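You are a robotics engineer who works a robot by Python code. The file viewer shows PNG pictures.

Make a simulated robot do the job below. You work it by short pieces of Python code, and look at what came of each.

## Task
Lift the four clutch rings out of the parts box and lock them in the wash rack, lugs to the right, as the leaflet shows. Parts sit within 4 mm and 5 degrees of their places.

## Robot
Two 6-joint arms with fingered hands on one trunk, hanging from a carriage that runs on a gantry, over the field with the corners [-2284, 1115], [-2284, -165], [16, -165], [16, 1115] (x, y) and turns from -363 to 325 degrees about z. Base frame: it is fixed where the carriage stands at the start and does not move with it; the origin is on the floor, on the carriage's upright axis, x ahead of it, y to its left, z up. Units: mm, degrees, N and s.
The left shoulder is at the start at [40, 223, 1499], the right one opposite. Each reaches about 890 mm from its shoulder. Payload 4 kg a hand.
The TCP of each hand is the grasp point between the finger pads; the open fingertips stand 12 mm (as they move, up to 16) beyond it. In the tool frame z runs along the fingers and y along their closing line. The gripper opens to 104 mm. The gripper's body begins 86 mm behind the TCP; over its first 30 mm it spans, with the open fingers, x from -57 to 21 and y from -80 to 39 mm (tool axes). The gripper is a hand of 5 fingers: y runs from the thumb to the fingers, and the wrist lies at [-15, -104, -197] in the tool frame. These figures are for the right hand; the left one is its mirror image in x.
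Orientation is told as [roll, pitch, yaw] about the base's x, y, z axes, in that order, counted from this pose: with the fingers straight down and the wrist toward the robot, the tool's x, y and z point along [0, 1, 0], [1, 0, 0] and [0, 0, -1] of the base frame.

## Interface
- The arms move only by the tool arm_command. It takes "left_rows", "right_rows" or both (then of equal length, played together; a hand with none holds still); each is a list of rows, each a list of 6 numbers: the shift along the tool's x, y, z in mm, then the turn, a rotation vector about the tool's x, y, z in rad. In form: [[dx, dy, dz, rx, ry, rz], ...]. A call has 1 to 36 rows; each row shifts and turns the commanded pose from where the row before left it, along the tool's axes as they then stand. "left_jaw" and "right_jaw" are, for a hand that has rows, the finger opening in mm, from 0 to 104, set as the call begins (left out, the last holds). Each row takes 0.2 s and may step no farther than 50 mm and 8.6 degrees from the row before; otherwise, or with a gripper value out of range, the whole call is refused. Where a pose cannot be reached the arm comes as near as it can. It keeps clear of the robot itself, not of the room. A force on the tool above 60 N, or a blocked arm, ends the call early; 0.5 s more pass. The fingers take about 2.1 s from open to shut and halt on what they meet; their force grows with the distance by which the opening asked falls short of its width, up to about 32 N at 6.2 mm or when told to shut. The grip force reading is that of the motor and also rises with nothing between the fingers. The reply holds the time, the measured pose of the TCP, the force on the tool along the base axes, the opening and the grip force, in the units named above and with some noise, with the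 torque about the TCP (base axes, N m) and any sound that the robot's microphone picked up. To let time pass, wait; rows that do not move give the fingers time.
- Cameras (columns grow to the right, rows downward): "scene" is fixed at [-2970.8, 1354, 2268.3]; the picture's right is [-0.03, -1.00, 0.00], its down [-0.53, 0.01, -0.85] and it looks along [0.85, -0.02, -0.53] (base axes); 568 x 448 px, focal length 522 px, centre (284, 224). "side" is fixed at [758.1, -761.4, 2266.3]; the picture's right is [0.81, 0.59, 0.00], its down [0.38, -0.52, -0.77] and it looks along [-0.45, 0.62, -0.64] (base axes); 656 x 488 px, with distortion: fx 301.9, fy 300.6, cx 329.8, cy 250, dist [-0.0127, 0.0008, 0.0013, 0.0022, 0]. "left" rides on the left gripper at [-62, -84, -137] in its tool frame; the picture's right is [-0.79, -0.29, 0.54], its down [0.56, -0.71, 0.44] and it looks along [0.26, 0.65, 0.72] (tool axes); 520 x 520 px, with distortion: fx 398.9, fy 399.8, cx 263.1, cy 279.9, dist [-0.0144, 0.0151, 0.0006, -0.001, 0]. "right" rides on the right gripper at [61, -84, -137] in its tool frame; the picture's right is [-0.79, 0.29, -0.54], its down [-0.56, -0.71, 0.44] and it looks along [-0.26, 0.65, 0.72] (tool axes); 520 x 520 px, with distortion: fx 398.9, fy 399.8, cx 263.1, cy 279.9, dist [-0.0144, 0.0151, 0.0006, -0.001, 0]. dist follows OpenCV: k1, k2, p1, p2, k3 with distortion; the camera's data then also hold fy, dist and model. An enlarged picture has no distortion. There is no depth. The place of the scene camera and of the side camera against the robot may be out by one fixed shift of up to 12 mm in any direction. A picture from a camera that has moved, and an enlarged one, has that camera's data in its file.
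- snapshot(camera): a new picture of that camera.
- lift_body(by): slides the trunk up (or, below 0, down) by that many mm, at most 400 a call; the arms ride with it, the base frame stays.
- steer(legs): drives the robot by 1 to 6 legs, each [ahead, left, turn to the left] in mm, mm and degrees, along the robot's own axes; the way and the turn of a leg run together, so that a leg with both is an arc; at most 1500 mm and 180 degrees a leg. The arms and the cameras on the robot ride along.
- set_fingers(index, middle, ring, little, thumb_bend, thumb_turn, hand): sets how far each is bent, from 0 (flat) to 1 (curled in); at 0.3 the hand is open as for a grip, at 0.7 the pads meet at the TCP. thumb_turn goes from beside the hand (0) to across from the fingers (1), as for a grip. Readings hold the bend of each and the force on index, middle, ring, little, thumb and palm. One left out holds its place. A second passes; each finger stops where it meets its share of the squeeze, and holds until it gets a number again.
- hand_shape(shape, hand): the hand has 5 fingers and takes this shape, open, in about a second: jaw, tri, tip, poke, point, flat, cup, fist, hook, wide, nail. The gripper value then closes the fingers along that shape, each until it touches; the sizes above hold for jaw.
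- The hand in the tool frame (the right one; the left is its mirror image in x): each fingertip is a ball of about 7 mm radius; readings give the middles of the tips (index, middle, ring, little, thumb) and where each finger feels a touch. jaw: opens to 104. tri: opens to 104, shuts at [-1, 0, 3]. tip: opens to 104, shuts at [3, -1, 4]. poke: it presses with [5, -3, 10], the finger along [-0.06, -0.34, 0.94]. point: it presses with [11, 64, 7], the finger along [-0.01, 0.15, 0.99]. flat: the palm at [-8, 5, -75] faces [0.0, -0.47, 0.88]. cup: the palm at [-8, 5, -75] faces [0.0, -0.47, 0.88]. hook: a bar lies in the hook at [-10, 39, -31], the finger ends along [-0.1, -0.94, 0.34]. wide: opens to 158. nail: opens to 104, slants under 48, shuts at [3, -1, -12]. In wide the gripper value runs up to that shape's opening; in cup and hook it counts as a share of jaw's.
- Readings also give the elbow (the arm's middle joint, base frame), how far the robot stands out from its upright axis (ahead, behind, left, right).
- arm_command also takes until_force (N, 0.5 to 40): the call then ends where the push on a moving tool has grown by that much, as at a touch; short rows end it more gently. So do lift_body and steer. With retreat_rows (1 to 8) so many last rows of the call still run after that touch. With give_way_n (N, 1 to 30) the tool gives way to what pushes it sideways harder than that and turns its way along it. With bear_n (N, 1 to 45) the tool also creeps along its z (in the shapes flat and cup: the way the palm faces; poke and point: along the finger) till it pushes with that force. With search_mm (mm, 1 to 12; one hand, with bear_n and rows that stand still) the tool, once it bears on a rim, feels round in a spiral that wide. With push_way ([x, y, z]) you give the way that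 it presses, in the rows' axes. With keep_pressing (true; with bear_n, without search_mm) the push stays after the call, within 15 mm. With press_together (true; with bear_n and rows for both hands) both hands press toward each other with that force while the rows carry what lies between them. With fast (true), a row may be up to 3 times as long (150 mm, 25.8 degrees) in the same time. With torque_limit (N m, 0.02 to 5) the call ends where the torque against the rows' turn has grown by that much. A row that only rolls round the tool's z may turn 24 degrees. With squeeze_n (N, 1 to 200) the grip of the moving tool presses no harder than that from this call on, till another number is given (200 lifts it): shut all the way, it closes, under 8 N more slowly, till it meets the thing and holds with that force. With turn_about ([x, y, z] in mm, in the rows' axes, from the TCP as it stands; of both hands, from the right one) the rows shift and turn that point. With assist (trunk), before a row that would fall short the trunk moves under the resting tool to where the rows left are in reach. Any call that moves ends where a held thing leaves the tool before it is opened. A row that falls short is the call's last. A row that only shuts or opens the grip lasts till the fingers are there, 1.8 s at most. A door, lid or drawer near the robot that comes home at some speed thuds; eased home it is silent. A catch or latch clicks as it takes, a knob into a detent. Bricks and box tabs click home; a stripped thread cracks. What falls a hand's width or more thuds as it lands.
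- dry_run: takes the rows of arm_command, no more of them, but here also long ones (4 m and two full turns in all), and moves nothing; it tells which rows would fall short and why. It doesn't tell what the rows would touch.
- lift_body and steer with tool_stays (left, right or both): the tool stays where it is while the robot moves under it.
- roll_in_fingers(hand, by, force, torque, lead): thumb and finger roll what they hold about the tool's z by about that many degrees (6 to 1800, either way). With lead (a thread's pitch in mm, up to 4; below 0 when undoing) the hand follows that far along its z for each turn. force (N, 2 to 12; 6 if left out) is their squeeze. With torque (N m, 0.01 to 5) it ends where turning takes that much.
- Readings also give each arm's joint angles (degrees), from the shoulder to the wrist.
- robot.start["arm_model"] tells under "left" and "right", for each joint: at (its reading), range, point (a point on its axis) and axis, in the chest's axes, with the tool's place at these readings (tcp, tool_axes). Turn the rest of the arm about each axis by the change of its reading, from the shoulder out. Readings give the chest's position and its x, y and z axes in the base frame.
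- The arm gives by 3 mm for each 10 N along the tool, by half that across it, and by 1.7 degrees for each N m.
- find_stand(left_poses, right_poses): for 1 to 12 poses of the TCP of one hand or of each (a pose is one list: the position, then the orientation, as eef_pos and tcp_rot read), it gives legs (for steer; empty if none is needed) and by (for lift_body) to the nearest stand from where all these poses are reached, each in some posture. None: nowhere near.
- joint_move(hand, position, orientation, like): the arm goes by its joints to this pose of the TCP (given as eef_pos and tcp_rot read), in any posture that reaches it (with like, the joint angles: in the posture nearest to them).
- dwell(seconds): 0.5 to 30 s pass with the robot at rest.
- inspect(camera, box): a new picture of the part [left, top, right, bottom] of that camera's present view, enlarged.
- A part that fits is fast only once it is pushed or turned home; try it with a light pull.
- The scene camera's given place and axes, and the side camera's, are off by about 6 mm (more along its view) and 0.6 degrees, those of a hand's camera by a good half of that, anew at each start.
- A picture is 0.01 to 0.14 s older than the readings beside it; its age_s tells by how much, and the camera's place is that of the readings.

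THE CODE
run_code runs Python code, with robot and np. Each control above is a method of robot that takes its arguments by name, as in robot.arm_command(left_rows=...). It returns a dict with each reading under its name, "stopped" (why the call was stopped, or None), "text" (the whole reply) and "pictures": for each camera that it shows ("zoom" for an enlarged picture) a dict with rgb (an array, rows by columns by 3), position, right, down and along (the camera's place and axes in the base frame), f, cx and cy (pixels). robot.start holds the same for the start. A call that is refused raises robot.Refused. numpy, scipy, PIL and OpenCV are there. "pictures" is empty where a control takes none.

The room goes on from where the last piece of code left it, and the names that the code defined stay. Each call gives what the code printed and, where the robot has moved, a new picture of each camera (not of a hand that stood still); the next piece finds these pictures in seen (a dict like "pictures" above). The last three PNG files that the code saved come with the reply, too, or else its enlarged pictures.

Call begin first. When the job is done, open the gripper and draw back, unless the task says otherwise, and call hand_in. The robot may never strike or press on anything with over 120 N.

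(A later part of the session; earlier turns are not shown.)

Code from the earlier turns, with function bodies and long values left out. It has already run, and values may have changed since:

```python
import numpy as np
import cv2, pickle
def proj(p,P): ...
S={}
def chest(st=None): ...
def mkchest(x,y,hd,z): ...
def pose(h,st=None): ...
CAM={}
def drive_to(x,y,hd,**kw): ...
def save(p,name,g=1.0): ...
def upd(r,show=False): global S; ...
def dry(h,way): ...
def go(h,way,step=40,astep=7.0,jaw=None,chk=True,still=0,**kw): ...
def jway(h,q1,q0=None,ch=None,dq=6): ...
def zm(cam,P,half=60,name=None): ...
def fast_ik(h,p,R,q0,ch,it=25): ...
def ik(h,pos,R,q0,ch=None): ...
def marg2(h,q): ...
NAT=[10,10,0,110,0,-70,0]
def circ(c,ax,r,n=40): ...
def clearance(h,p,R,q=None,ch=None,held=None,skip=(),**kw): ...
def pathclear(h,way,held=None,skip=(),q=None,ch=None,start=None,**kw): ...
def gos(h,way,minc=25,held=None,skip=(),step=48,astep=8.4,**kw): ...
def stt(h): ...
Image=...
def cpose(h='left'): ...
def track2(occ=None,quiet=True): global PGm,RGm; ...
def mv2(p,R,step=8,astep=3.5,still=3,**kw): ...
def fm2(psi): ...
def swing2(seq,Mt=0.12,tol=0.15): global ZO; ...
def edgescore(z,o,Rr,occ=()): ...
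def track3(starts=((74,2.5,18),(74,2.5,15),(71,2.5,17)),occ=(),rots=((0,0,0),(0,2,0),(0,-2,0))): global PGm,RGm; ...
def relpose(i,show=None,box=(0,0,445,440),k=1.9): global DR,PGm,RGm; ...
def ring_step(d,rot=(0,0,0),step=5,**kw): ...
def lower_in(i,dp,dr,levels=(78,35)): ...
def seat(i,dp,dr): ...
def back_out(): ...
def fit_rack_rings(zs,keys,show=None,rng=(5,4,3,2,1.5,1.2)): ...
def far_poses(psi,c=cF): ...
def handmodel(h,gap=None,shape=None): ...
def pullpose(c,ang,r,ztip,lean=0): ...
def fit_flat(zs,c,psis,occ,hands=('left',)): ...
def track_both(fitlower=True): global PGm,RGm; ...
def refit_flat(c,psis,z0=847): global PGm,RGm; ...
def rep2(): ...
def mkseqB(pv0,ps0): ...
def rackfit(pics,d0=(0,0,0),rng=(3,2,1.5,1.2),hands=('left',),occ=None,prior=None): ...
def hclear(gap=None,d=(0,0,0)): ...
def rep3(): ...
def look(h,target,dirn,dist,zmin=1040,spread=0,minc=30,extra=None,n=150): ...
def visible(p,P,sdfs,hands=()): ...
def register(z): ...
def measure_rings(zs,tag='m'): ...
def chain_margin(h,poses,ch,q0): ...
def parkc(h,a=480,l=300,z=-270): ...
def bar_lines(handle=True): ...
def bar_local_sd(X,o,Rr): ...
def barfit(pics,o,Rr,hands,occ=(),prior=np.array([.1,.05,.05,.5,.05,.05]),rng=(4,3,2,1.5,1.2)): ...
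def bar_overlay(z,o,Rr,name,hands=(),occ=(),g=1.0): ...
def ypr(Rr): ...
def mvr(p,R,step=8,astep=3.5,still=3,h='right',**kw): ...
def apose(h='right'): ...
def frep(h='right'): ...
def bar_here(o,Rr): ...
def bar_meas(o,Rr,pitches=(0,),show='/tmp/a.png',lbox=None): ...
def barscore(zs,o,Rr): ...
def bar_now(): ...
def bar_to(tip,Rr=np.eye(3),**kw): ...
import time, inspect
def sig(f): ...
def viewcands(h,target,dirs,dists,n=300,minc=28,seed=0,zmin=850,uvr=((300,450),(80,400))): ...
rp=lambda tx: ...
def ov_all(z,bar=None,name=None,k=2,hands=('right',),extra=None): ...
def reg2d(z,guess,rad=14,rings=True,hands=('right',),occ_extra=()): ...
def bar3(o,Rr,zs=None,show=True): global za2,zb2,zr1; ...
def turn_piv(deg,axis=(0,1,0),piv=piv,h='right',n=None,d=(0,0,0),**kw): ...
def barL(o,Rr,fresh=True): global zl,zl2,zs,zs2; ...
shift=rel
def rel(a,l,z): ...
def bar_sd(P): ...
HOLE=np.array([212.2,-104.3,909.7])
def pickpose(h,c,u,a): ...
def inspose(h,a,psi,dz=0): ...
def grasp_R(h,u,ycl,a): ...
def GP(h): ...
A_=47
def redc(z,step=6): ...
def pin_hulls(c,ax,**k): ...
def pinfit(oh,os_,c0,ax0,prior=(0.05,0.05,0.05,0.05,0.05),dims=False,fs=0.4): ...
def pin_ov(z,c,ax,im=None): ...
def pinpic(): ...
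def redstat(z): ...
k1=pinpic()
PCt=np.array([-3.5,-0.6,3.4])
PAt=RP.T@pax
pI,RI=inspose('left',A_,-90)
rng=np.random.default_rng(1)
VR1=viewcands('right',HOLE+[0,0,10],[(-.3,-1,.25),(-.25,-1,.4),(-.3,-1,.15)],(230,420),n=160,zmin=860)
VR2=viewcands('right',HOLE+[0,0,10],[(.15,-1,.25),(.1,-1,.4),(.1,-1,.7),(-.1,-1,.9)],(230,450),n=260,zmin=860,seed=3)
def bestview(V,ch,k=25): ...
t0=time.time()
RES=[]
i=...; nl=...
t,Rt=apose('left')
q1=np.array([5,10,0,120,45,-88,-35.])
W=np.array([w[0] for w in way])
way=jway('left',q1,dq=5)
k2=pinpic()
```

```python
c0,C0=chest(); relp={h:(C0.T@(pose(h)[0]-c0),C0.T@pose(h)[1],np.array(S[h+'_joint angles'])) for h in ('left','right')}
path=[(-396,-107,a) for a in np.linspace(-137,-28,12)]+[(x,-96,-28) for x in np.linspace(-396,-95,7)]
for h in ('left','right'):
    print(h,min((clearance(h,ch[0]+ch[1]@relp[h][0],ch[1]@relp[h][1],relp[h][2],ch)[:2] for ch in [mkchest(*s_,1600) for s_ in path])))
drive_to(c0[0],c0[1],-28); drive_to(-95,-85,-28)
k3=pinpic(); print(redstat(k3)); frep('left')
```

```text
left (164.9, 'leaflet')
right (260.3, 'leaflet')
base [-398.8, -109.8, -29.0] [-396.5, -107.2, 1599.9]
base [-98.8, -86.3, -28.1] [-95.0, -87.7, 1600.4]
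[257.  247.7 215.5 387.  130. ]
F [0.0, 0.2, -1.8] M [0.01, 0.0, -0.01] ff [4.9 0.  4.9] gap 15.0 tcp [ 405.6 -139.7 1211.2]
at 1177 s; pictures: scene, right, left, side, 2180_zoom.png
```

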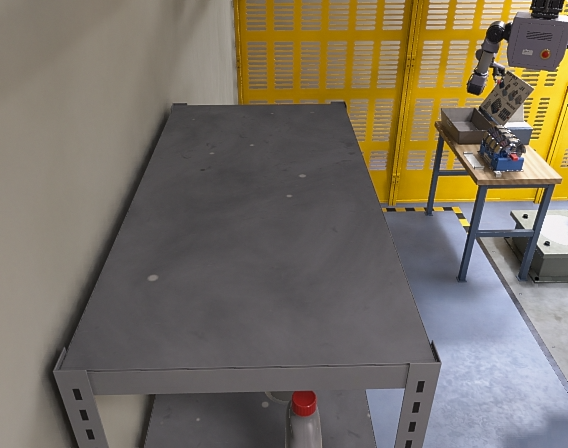

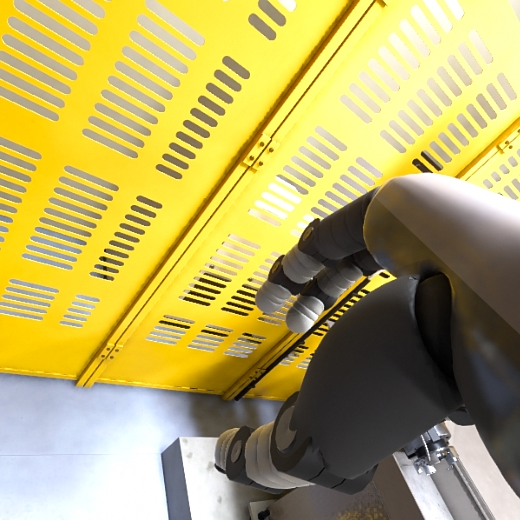

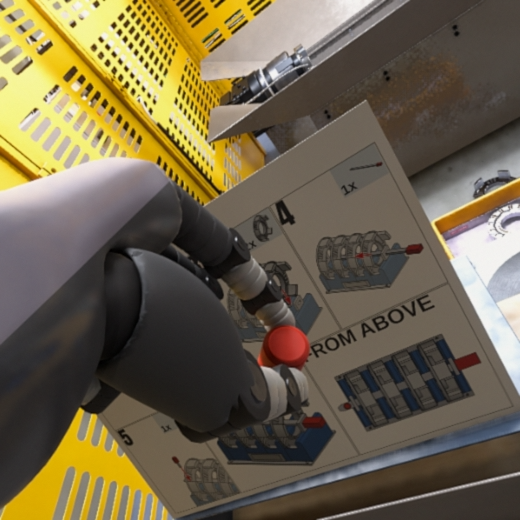

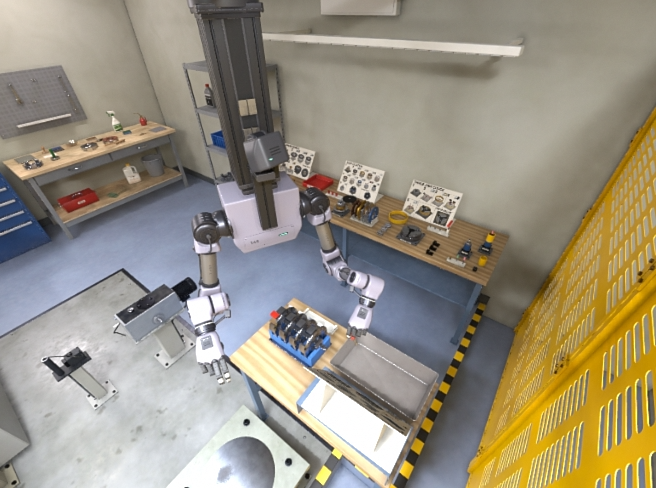

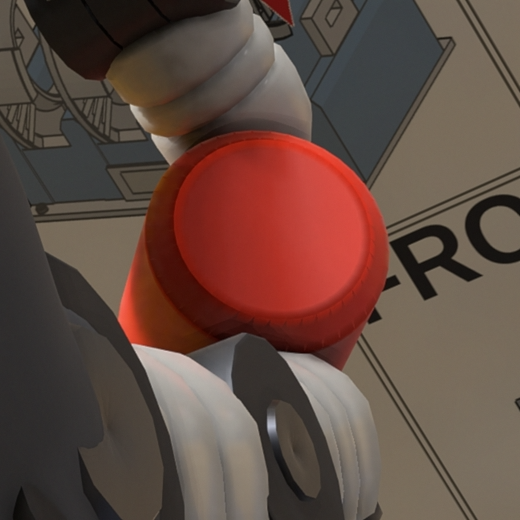

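```python
upd(robot.lift_body(by=-55))
PINHELD=np.array([np.r_[PCt+PAt*s,r] for s,r in ((0,10),(15,4),(25,4),(37,4))])
for psi in (-90,-85,-80):
    p,R=inspose('left',A_,psi); print(psi,chain_margin('left',[(p+[10,0,130],R),(p+[0,0,40],R),(p,R)],chest(),S['left_joint angles']),clearance('left',p,R,skip=('bar',)),clearance('left',p+[0,0,8],R,skip=('bar',),gap=34))
pI,RI=inspose('left',A_,-88)
ph=pI+[15,0,130]; q,e=ik('left',ph,RI,np.array(S['left_joint angles'])); way=jway('left',q,dq=3); way[-1]=(ph,RI)
gos('left',way+[(pI+[3,0,65],RI)],held=PINHELD,minc=15,step=15,astep=4,still=2); print(S['left_joint angles']); frep('left')
```

```text
-90 (np.float64(11.486238949398128), [array([  -5.9 ,    6.48,    0.  ,  109.43,   56.93, -103.51,  -20.86]), array([ -4.76,   3.71,   0.  ,  91.76,  52.01, -94.36, -34.83]), array([ -2.12,   3.2 ,   0.  ,  81.31,  51.27, -89.61, -41.04])]) (6.3, 'box', [45.0, 18.0, -48.0]) (12.3, 'box', [45.0, 18.0, -48.0])
-85 (np.float64(16.002756312940036), [array([ -8.34,   7.83,   0.  , 111.58,  57.6 , -99.  , -17.5 ]), array([ -7.13,   4.74,   0.  ,  94.07,  53.44, -90.4 , -31.43]), array([ -4.52,   4.13,   0.  ,  83.83,  53.01, -85.98, -37.66])]) (6.1, 'box', [45.0, 18.0, -48.0]) (10.8, 'rack', [-1.0, -25.0, 3.0])
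-80 (np.float64(16.906917418419447), [array([-10.86,   8.95,   0.  , 113.66,  57.78, -94.44, -14.22]), array([ -9.55,   5.6 ,   0.  ,  96.27,  54.46, -86.29, -28.13]), array([ -6.95,   4.91,   0.  ,  86.23,  54.4 , -82.15, -34.37])]) (6.2, 'box', [45.0, 18.0, -48.0]) (8.8, 'rack', [-1.0, -25.0, 3.0])
clear ((27.5, 'R0', [-3.0, -1.0, 3.0], [221.0, -103.0, 985.0]), 13.3, 0.0)
[-6.7, 5.0, 0.0, 98.2, 53.9, -95.3, -29.7]
F [0.0, -0.26, -0.25] M [-0.02, -0.05, -0.04] ff [4.8 0.  4.9] gap 15.0 tcp [ 219.7 -102.3  984.3]
at 1184 s; pictures: scene, right, left, side
```

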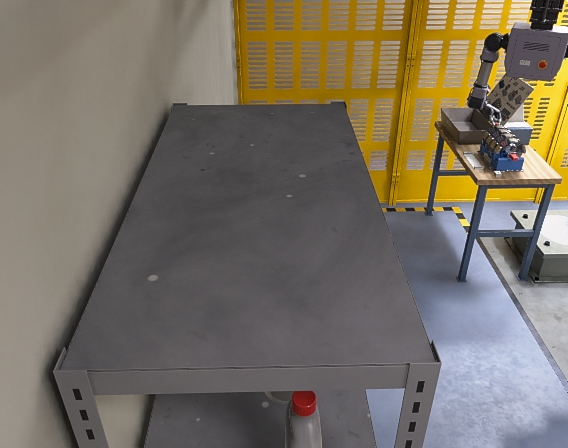

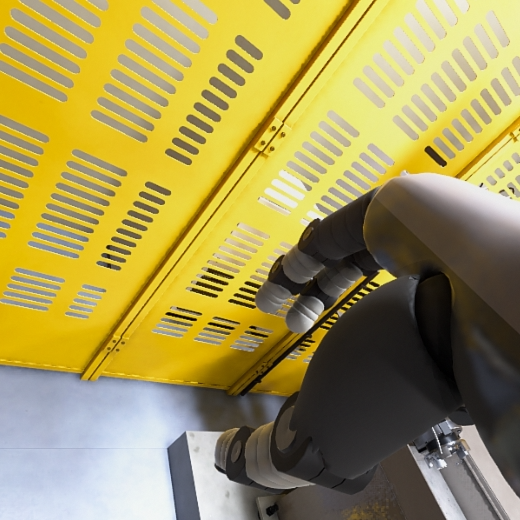

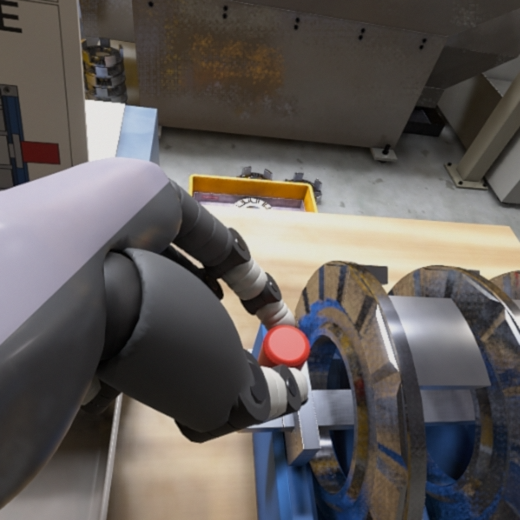

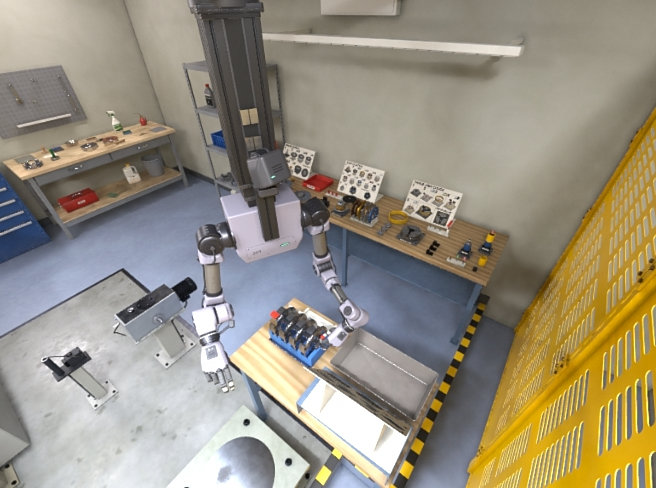

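```python
def handgap(p,R):
    a=handmodel('right'); A=a[:,:3]@R.T+p; b=handmodel('left'); tl,Rl=pose('left'); B=b[:,:3]@Rl.T+tl
    return (np.linalg.norm(A[:,None]-B[None],axis=2)-a[:,3][:,None]-b[:,3][None]).min()
def pickview(V,minm=8):
    ch=chest(); q0=np.array(S['right_joint angles']); out=[]
    for p,R in V:
        q,e=fast_ik('right',p,R,q0,ch)
        if e>1: q,e=fast_ik('right',p,R,np.array(NAT,float),ch)
        if e<1 and marg2('right',q)>minm and handgap(p,R)>70 and clearance('right',p,R,q)[0]>35:
            cp=p+R@CAM['right']['p']; out.append((np.linalg.norm(cp-HOLE)+0.3*np.abs(q-q0).max()-marg2('right',q),p,R,q,cp))
    out.sort(key=lambda a:a[0]); return out
def goview(out):
    for _,p,R,q,cp in out[:6]:
        way=jway('right',q,dq=6); way[-1]=(p,R); pc_=pathclear('right',way); hg=min(handgap(*w) for w in way)
        print(cp.round(),q.round(),pc_,round(hg))
        if pc_[0][0]>30 and pc_[1]>5 and hg>60 and len(way)<=36 and dry('right',way) is None:
            go('right',way,step=40,astep=7,chk=False,still=3); return True
V1=viewcands('right',HOLE+[0,0,20],[(-.25,-1,.25),(-.25,-1,.33)],(260,400),n=300,zmin=860,uvr=((330,450),(110,330)))
o1=pickview(V1); print(len(o1)); print(goview(o1))
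y1=zm('right',HOLE+[0,0,35],half=70,name='/tmp/a.png'); ys=zm('side',HOLE+[0,0,30],half=14,name='/tmp/b.png')
```

```text
93
[ 140. -391. 1024.] [ 10.  -1.   0.  49.  58. -97.   4.] ((38.4, 'R0', [8.0, 35.0, 4.0], [99.0, -253.0, 929.0]), 9.2, 0.3) 151
True
at 1191 s; pictures: scene, right, side, a.png, b.png
```

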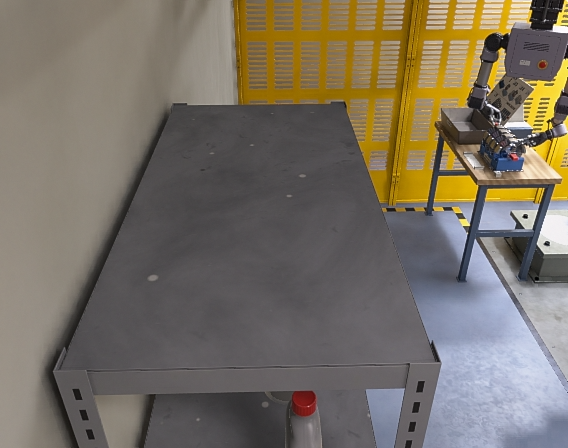

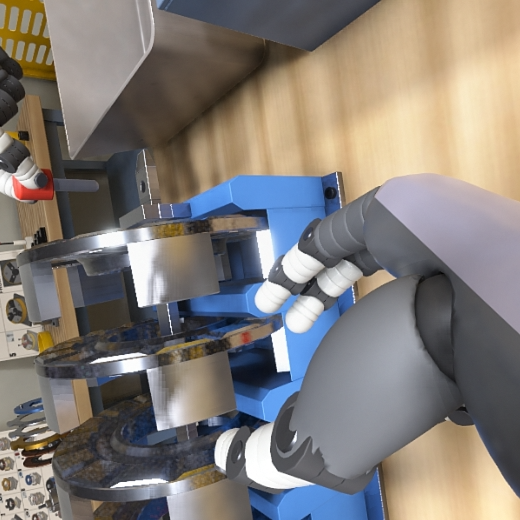

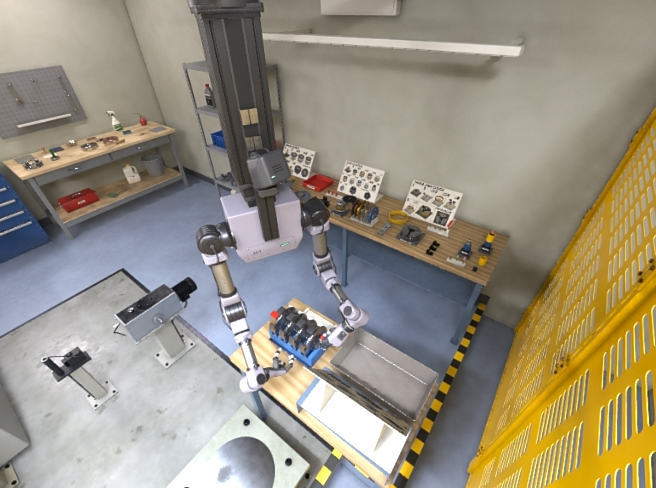

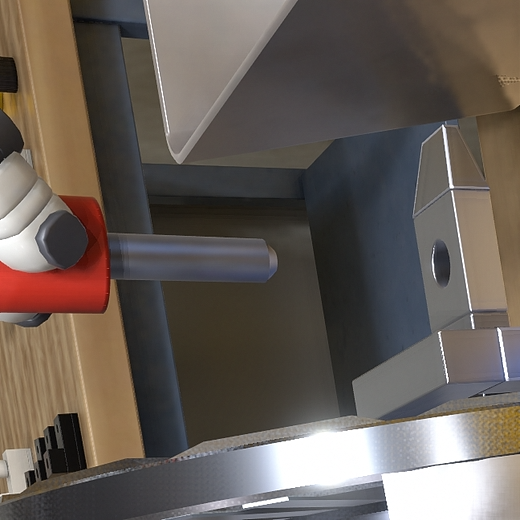

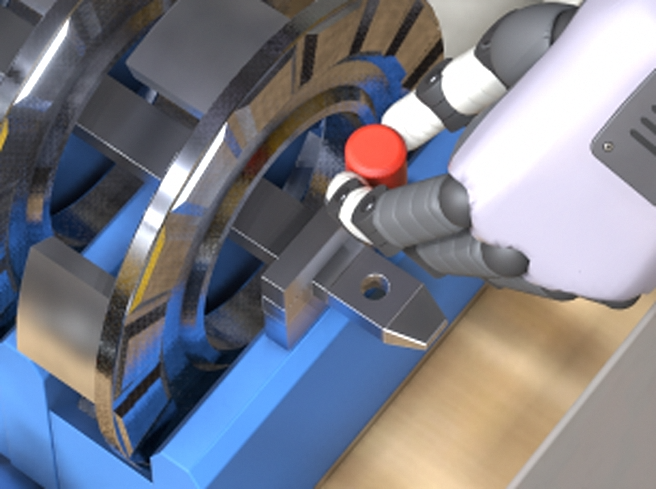

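```python
def anchor(z,uv,P=None):
    d=np.array(uv,float)-proj(z,HOLE if P is None else P)[0]; q=dict(z); q['cx']=z['cx']+d[0]; q['cy']=z['cy']+d[1]; print('anchor',d.round(1),(d*np.linalg.norm(HOLE-z['position'])/z['f']).round(1)); return q
def hole_ov(z,im,r=4.9):
    cv2.polylines(im,[np.round(proj(z,circ(HOLE,[0,0,1],r))*16).astype(np.int32)],True,(255,255,0),1,cv2.LINE_AA,4); return im
y1a=anchor(y1,(441.3,263.7)); ysa=anchor(ys,(375.3,287)); kk=pinpic()
def keep(c,f): return c[[bool(f(u,v)) for u,v in c]]
ohl=keep(redc(kk),lambda u,v:v<315); ohs=keep(redc(ysa,3),lambda u,v:v<168 or u>400); ohr=keep(redc(y1a),lambda u,v:u>95 or (v<202 and u>60) or (v>306 and u>50))
osr=[(120,233.5),(180,236),(255,238.5),(120,279.5),(180,281),(255,282.5),(277.5,261)]
t,Rt=apose('left'); pc,pax=pinfit([(kk,ohl),(ysa,ohs),(y1a,ohr)],[(y1a,osr)],t+Rt@PCt,Rt@PAt)
print('pred',(t+Rt@PCt).round(1),(Rt@PAt).round(3),'end',(pc+pax*40).round(1))
def show3(zs,c,ax,name='/tmp/a.png'):
    ims=[hole_ov(z,pin_ov(z,c,ax)) for z in zs]; H_=max(i.shape[0] for i in ims); Image.fromarray(np.hstack([np.pad(i,((0,H_-i.shape[0]),(0,0),(0,0))) for i in ims])).save(name)
show3([y1a,ysa,kk],pc,pax)
```

```text
anchor [-2.5  3.7] [-0.5  0.8]
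anchor [46.  -8.1] [16.2 -2.9]
pin [ 213.4 -103.7  981.4] [ 0.    0.02 -1.  ] {} rms 0.42
pred [ 214.9 -102.5  984.4] [-0. -0. -1.] end [ 213.4 -102.8  941.4]
at 1191 s; pictures: a.png
```

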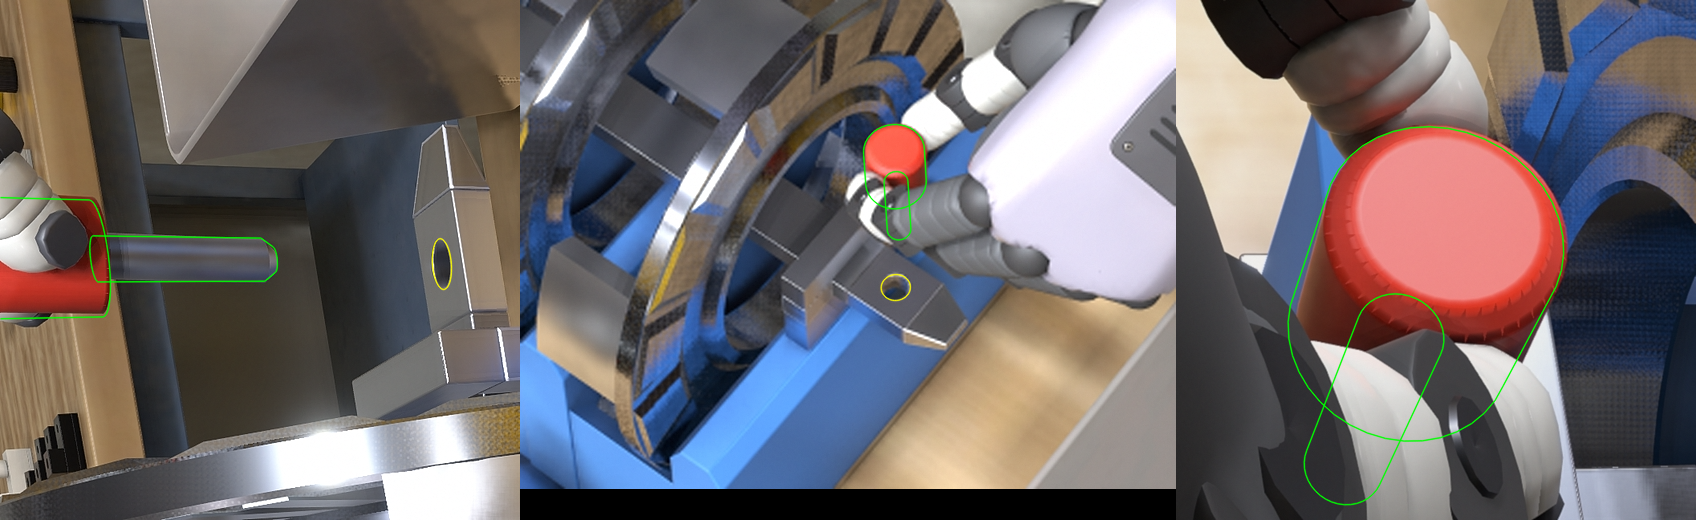

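```python
print(shift([-1.0,-1.0,-26.5],step=4,h='left',still=3,until_force=3)); frep('left')
y1=zm('right',HOLE+[0,0,18],half=45); qv1=np.array(S['right_joint angles']); pv1=pose('right')
V2=viewcands('right',HOLE+[0,0,15],[(.12,-1,.75),(.05,-1,.8),(.15,-1,.6)],(280,460),n=500,zmin=880,uvr=((330,450),(110,330)),seed=5)
o2_=pickview(V2,6); print(len(o2_)); print(goview(o2_))
y2=zm('right',HOLE+[0,0,18],half=38); ys=zm('side',HOLE+[0,0,20],half=12,name='/tmp/b.png')
Image.fromarray(np.hstack([cv2.resize(z['rgb'],None,fx=1.6,fy=1.6,interpolation=cv2.INTER_CUBIC) for z in (y1,y2)])).save('/tmp/a.png')
```

```text
None
F [0.06, 0.23, -0.2] M [0.0, -0.01, 0.01] ff [4.7 0.1 4.6] gap 14.3 tcp [ 219.  -103.4  957.1]
5
[ 259. -415. 1111.] [  12.   -6.    0.   73.   44. -107.   52.] ((41.7, 'R0', [8.0, 35.0, 4.0], [112.0, -256.0, 938.0]), 6.5, 0.0) 126
True
at 1195 s; pictures: scene, right, left, side, b.png, a.png
```

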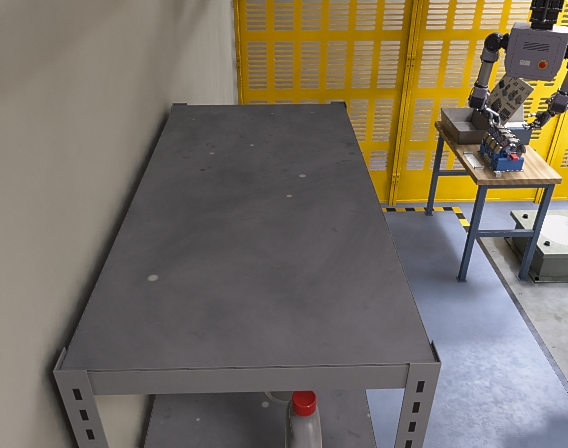

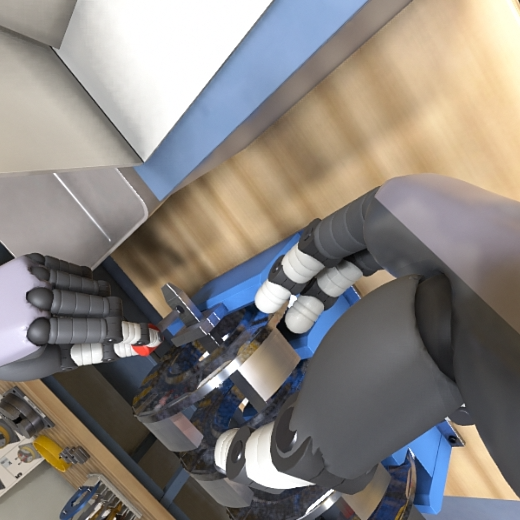

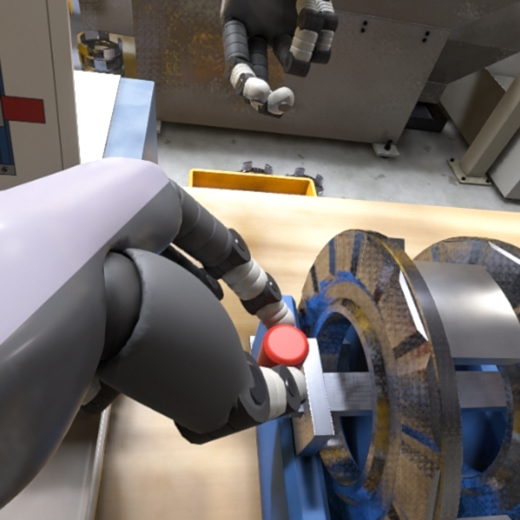

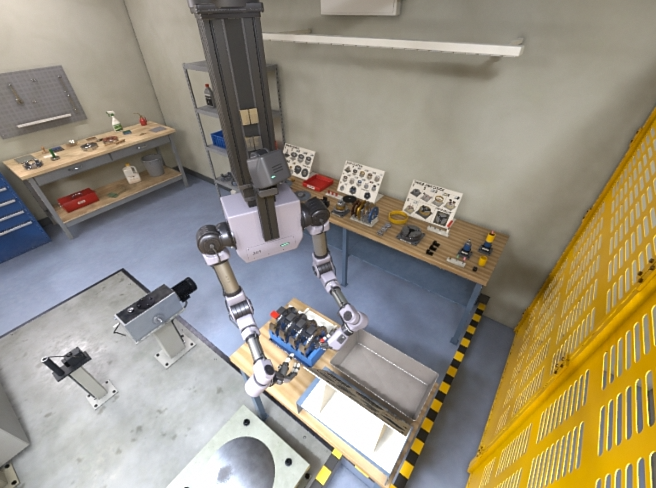

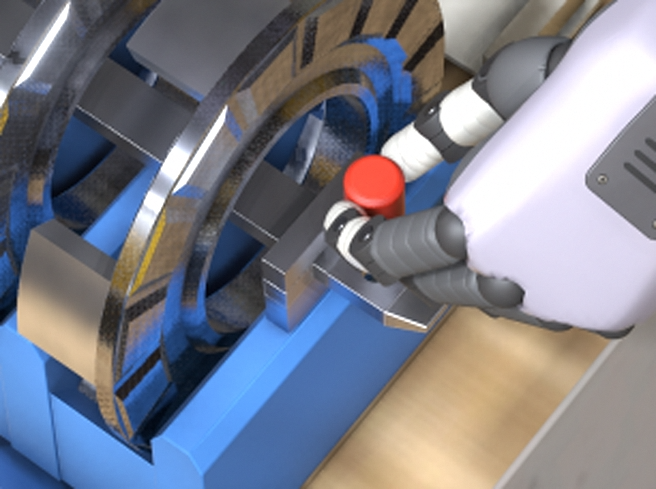

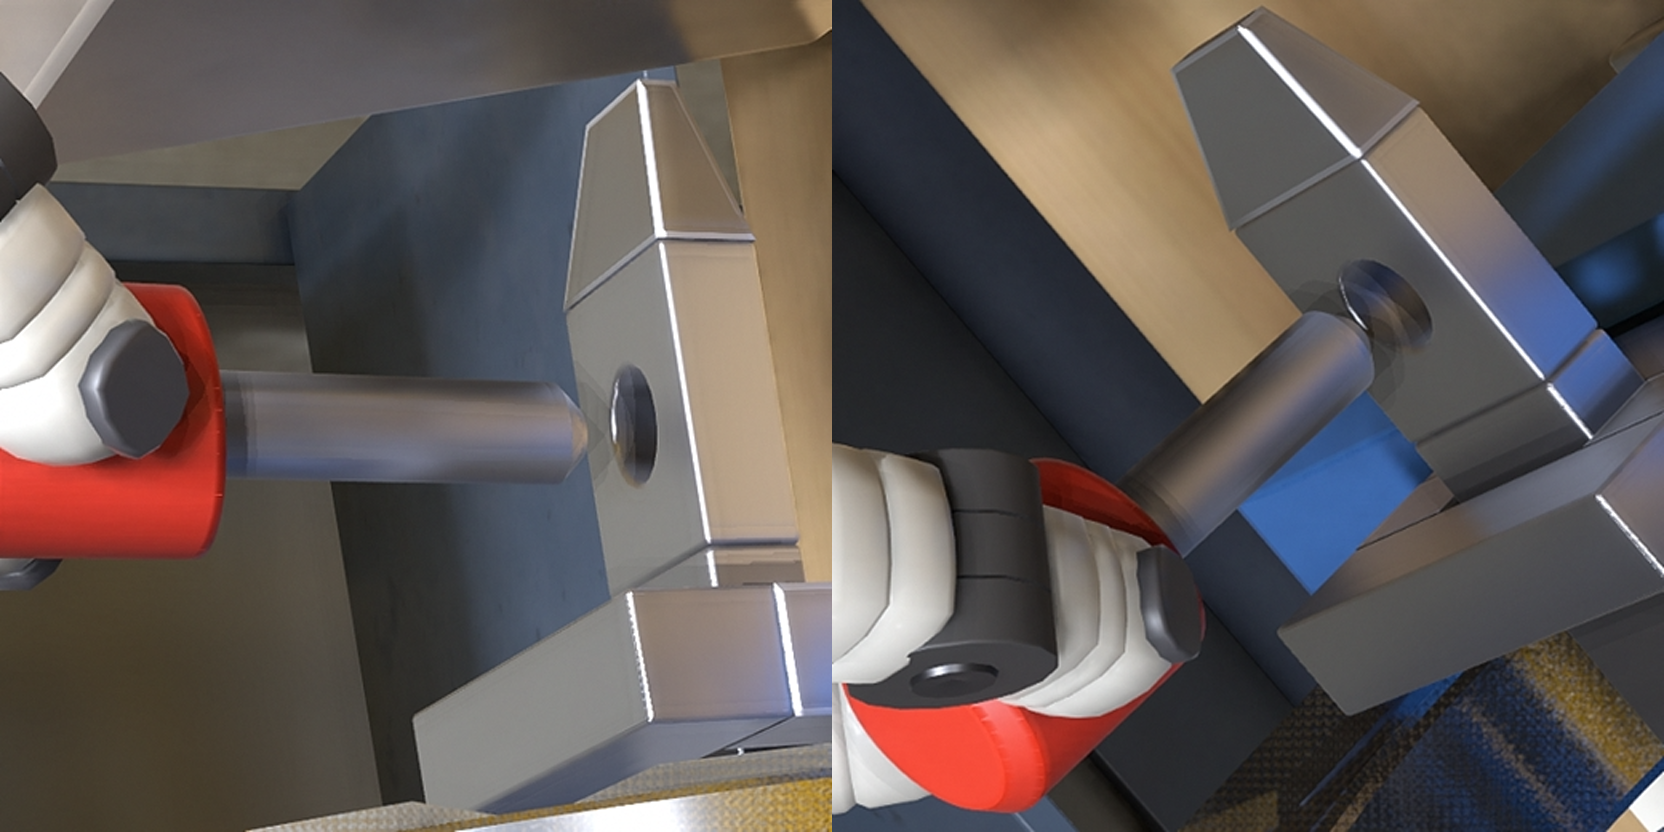

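```python
f=lambda pts,ox=0:[((u-ox+.5)/1.6-.5,(v+.5)/1.6-.5) for u,v in pts]
y1a=anchor(y1,f([(633.5,425)])[0]); y2a=anchor(y2,f([(1386,305)],832)[0])
os1=f([(240,370),(330,373),(450,378),(548,383),(240,476),(330,479),(450,482),(556,483),(587,431),(574,402),(576,468)])
os2=f([(1130,474),(1200,404),(1290,322),(1315,311),(1352,325),(1372,362),(1366,391),(1280,466),(1190,549)],832)
oh1=keep(redc(y1a),lambda u,v:u>125 or (v<182 and u>85) or (v>343)); oh2=np.array(f([(1036,459),(1075,468),(1110,488),(1150,522),(1203,610),(1100,745),(1050,800),(1005,812),(950,793),(890,748),(858,706)],832))
t,Rt=apose('left'); pc,pax=pinfit([(y1a,oh1),(y2a,oh2)],[(y1a,os1),(y2a,os2)],pc+[-1,-1,-27],pax)
print('end - hole',(pc+pax*40-HOLE).round(2)); pc_,pax_=pinfit([(y1a,oh1),(y2a,oh2)],[(y1a,os1),(y2a,os2)],pc,pax,dims=True)
show3([y1a,y2a],pc,pax)
```

```text
anchor [-5.9  5.1] [-0.8  0.7]
anchor [-1.2 13.2] [-0.2  1.8]
pin [ 212.9 -103.6  953.8] [-0.02  0.02 -1.  ] {} rms 0.18
end - hole [-0.22  1.48  4.16]
pin [ 212.8 -103.9  953.8] [-0.02  0.04 -1.  ] {'rh': 9.9, 'hl': 19.3, 'L': 49.9, 'rs': 4.0} rms 0.13
at 1195 s; pictures: a.png
```

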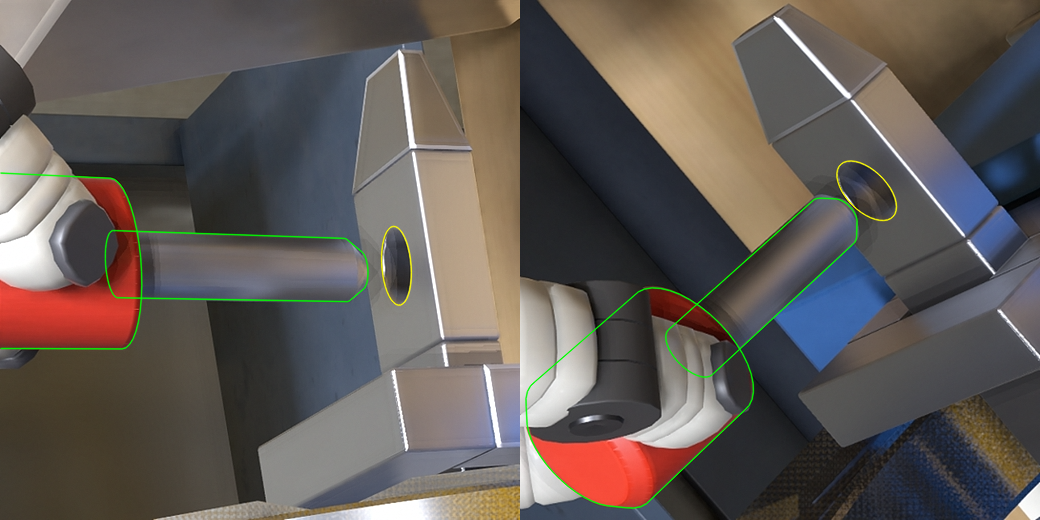

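```python
print(shift([0.1,-1.4,-1.5],step=1.5,h='left',still=3)); t0_,_=apose('left')
print(shift([0,0,-12],step=1.5,h='left',still=3,until_force=2.8)); frep('left'); print((apose('left')[0]-t0_).round(1),S.get('left_touch'))
y2=zm('right',HOLE+[0,0,14],half=38); kk2=pinpic()
Image.fromarray(np.hstack([y2['rgb'],kk2['rgb']])).save('/tmp/a.png')
```

```text
None
None
F [-0.2, 0.6, -0.14] M [0.04, -0.02, 0.0] ff [4.8 0.  5.2] gap 16.5 tcp [ 219.9 -104.4  944.9]
[ -0.4   0.1 -11. ] [[-7.2, 8.4, 3.6], None, None, None, [0.4, -10.0, 3.5]]
at 1199 s; pictures: scene, left, side, a.png
```

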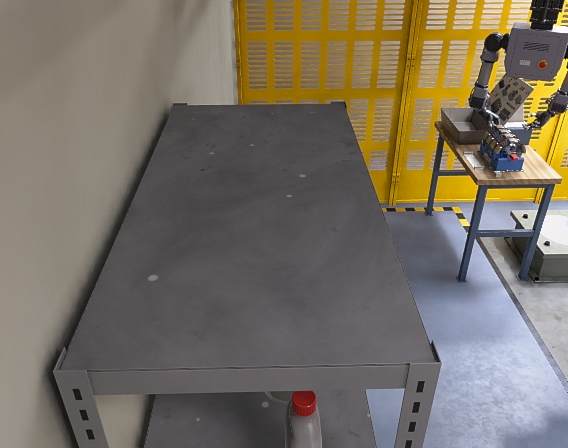

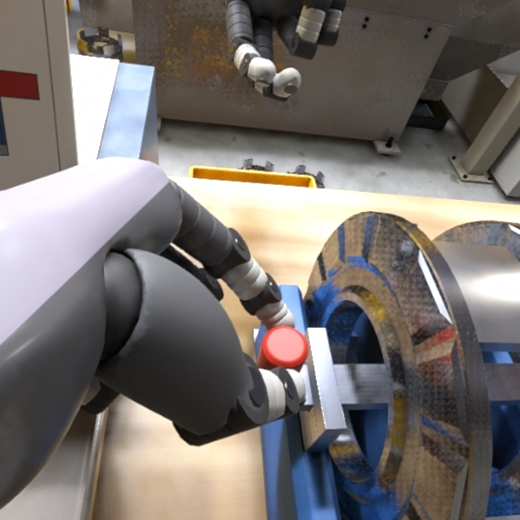

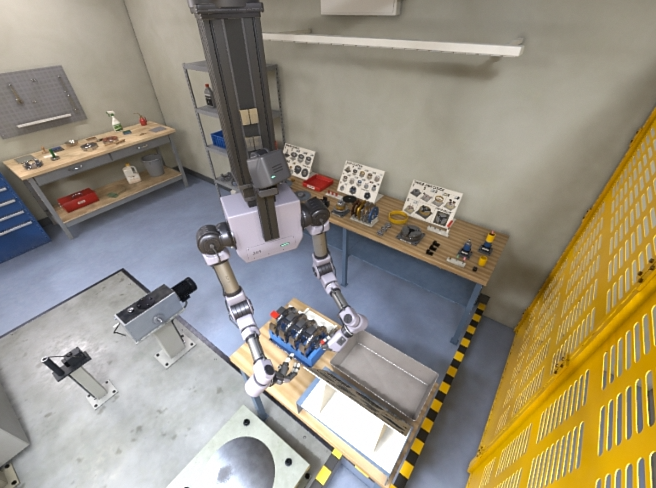

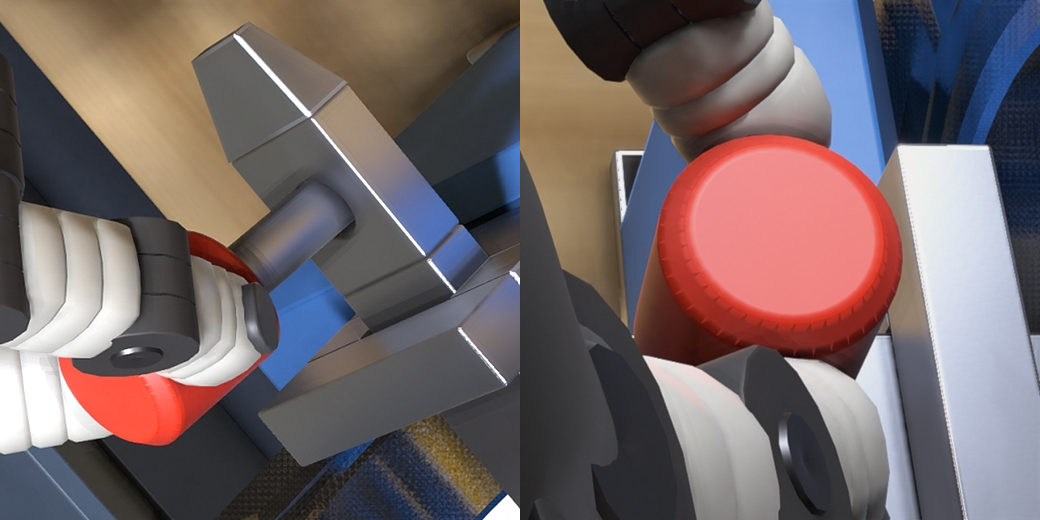

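```python
t,Rt=apose('left'); print(clearance('left',t+[0,0,-20],Rt,skip=('bar',)),clearance('left',t+[0,0,-20],Rt,skip=('bar','box'),gap=34))
print(shift([0,0.3,-19.5],step=1.5,h='left',still=3,until_force=2.8)); frep('left'); print((apose('left')[0]-t).round(1),S.get('left_touch'))
y2=zm('right',HOLE+[0,0,8],half=38); ys=zm('side',HOLE+[30,0,10],half=16,name='/tmp/b.png'); save(y2,'/tmp/a.png')
```

```text
(8.0, 'box', [45.0, 18.0, -48.0]) (13.0, 'rack', [-0.0, -25.0, 3.0])
None
F [-0.31, 0.27, -0.17] M [0.01, 0.05, 0.0] ff [5.  0.1 5.1] gap 15.2 tcp [ 219.7 -104.3  926. ]
[ -0.2   0.1 -18.9] [[-6.3, 9.4, 4.4], None, None, None, [-1.2, -10.3, 3.1]]
at 1202 s; pictures: scene, left, side, b.png, a.png
```

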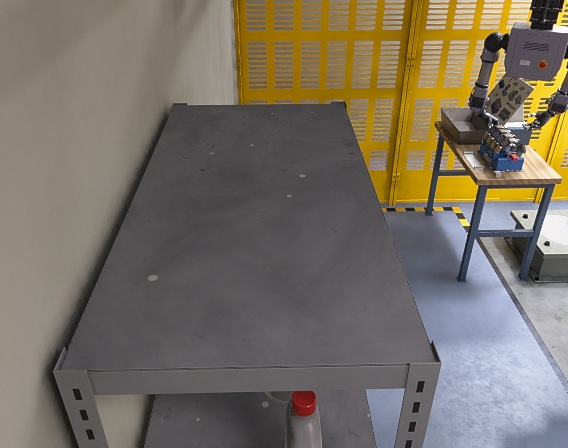

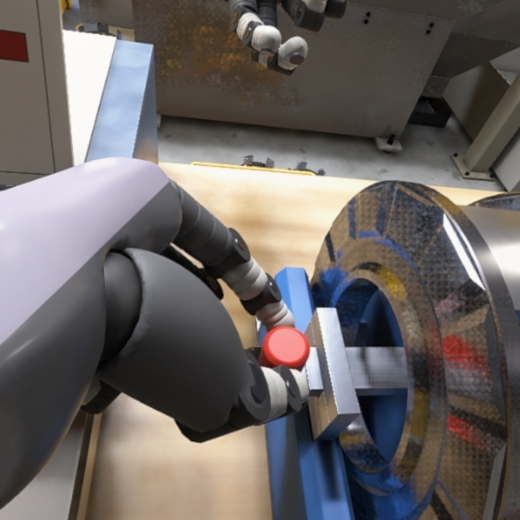

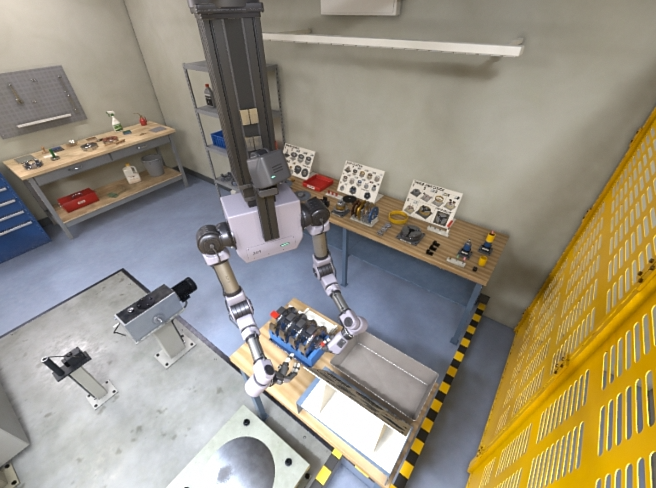

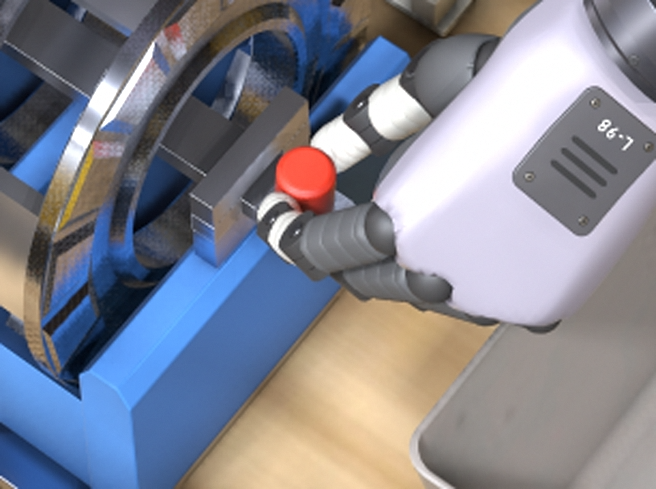

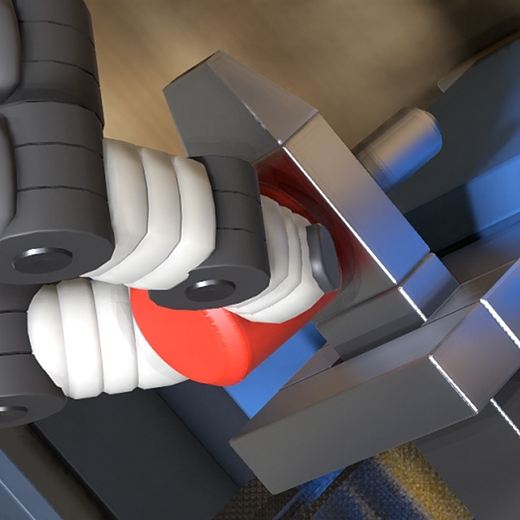

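```python
print(shift([0,0,-2.5],step=0.8,h='left',still=3,until_force=2.8)); frep('left')
upd(robot.arm_command(left_rows=[[0.]*6]*8,left_jaw=40)); frep('left')
print(shift([4,0,30],step=4,h='left',until_force=4)); frep('left')
t,Rt=apose('left'); gos('left',[(t+[30,15,70],Rt)],minc=8,step=12,still=2)
y2=zm('right',HOLE+[0,0,0],half=38); ys=zm('side',HOLE+[0,0,0],half=16,name='/tmp/b.png'); save(y2,'/tmp/a.png')
```

```text
None
F [-0.82, 0.01, 1.28] M [0.03, -0.02, 0.0] ff [4.8 0.  4.7] gap 15.5 tcp [ 219.1 -104.5  923.1]
F [-0.11, -0.26, 0.24] M [0.01, 0.03, 0.02] ff [0. 0. 0.] gap 39.3 tcp [ 219.2 -104.4  922.9]
None
F [-0.14, 0.3, 0.14] M [0.02, 0.01, 0.03] ff [0.  0.1 0. ] gap 39.3 tcp [ 223.  -104.9  952.4]
clear ((37.5, 'R0', [-1.0, -27.0, 3.0], [231.0, -102.0, 971.0]), 16.7, 0.0)
at 1211 s; pictures: scene, left, side, b.png, a.png
```

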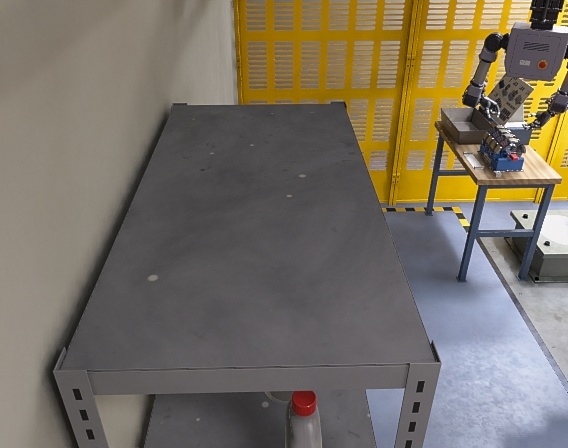

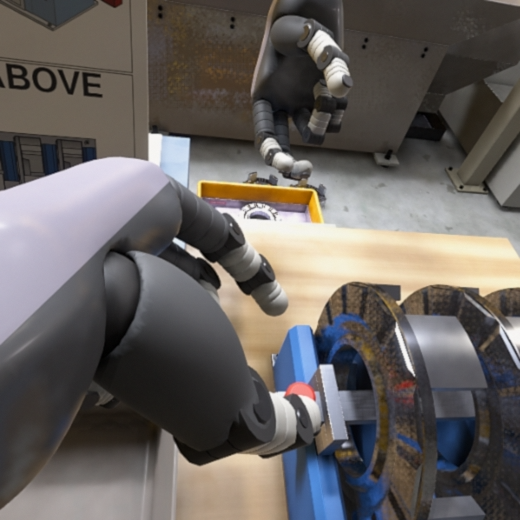

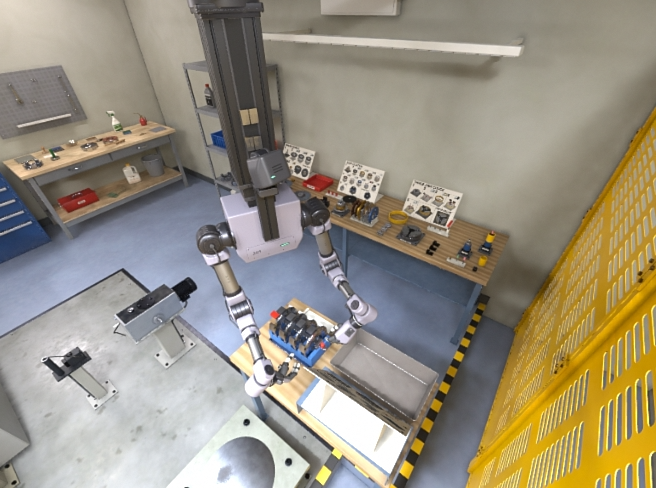

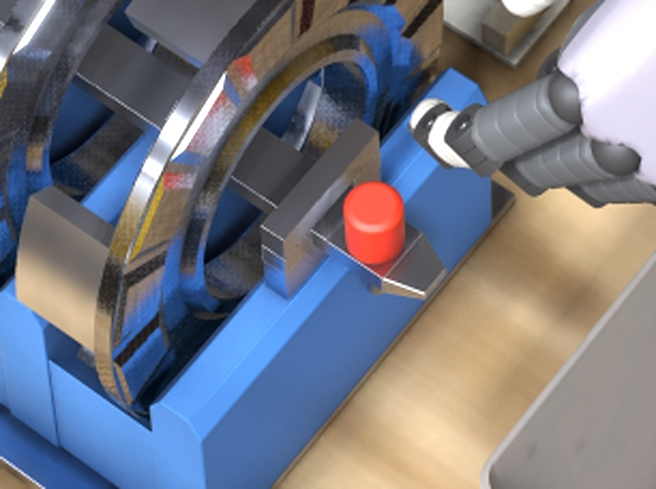

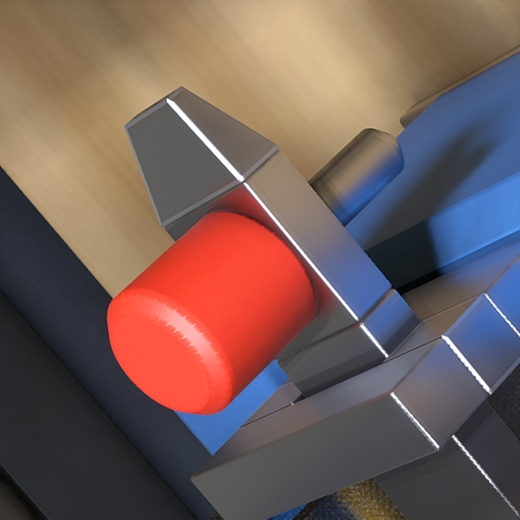

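```python
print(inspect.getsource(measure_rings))
upd(robot.lift_body(by=70)); print(S['chest position'])
parkc('right',a=420,l=300,z=-250); parkc('left',a=420,l=300,z=-250)
print(pose('left')[0],pose('right')[0])
```

```text
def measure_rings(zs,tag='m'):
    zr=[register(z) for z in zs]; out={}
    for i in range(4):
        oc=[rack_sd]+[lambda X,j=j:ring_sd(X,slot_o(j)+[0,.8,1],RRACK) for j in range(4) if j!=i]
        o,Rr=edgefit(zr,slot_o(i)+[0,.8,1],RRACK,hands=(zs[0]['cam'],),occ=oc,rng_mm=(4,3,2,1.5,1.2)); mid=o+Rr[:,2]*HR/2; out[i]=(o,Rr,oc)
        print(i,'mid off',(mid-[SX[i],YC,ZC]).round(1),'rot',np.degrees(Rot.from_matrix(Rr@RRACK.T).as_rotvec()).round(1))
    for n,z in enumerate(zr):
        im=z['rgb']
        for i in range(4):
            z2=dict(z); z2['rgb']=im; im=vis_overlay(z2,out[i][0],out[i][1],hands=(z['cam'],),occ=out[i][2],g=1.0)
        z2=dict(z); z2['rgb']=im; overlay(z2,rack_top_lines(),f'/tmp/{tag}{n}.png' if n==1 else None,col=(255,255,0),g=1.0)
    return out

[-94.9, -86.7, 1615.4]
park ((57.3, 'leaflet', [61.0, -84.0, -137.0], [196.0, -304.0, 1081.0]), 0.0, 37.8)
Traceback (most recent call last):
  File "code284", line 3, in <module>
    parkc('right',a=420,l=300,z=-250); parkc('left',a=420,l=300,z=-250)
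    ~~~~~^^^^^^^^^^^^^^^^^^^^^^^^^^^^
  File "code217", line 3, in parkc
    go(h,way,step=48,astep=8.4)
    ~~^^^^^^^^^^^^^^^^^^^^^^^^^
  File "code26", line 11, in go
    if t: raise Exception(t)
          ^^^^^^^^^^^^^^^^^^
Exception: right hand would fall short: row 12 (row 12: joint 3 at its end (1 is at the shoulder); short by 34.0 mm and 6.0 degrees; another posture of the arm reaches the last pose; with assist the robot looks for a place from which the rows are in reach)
at 1213 s; pictures: scene, right, left, side
```

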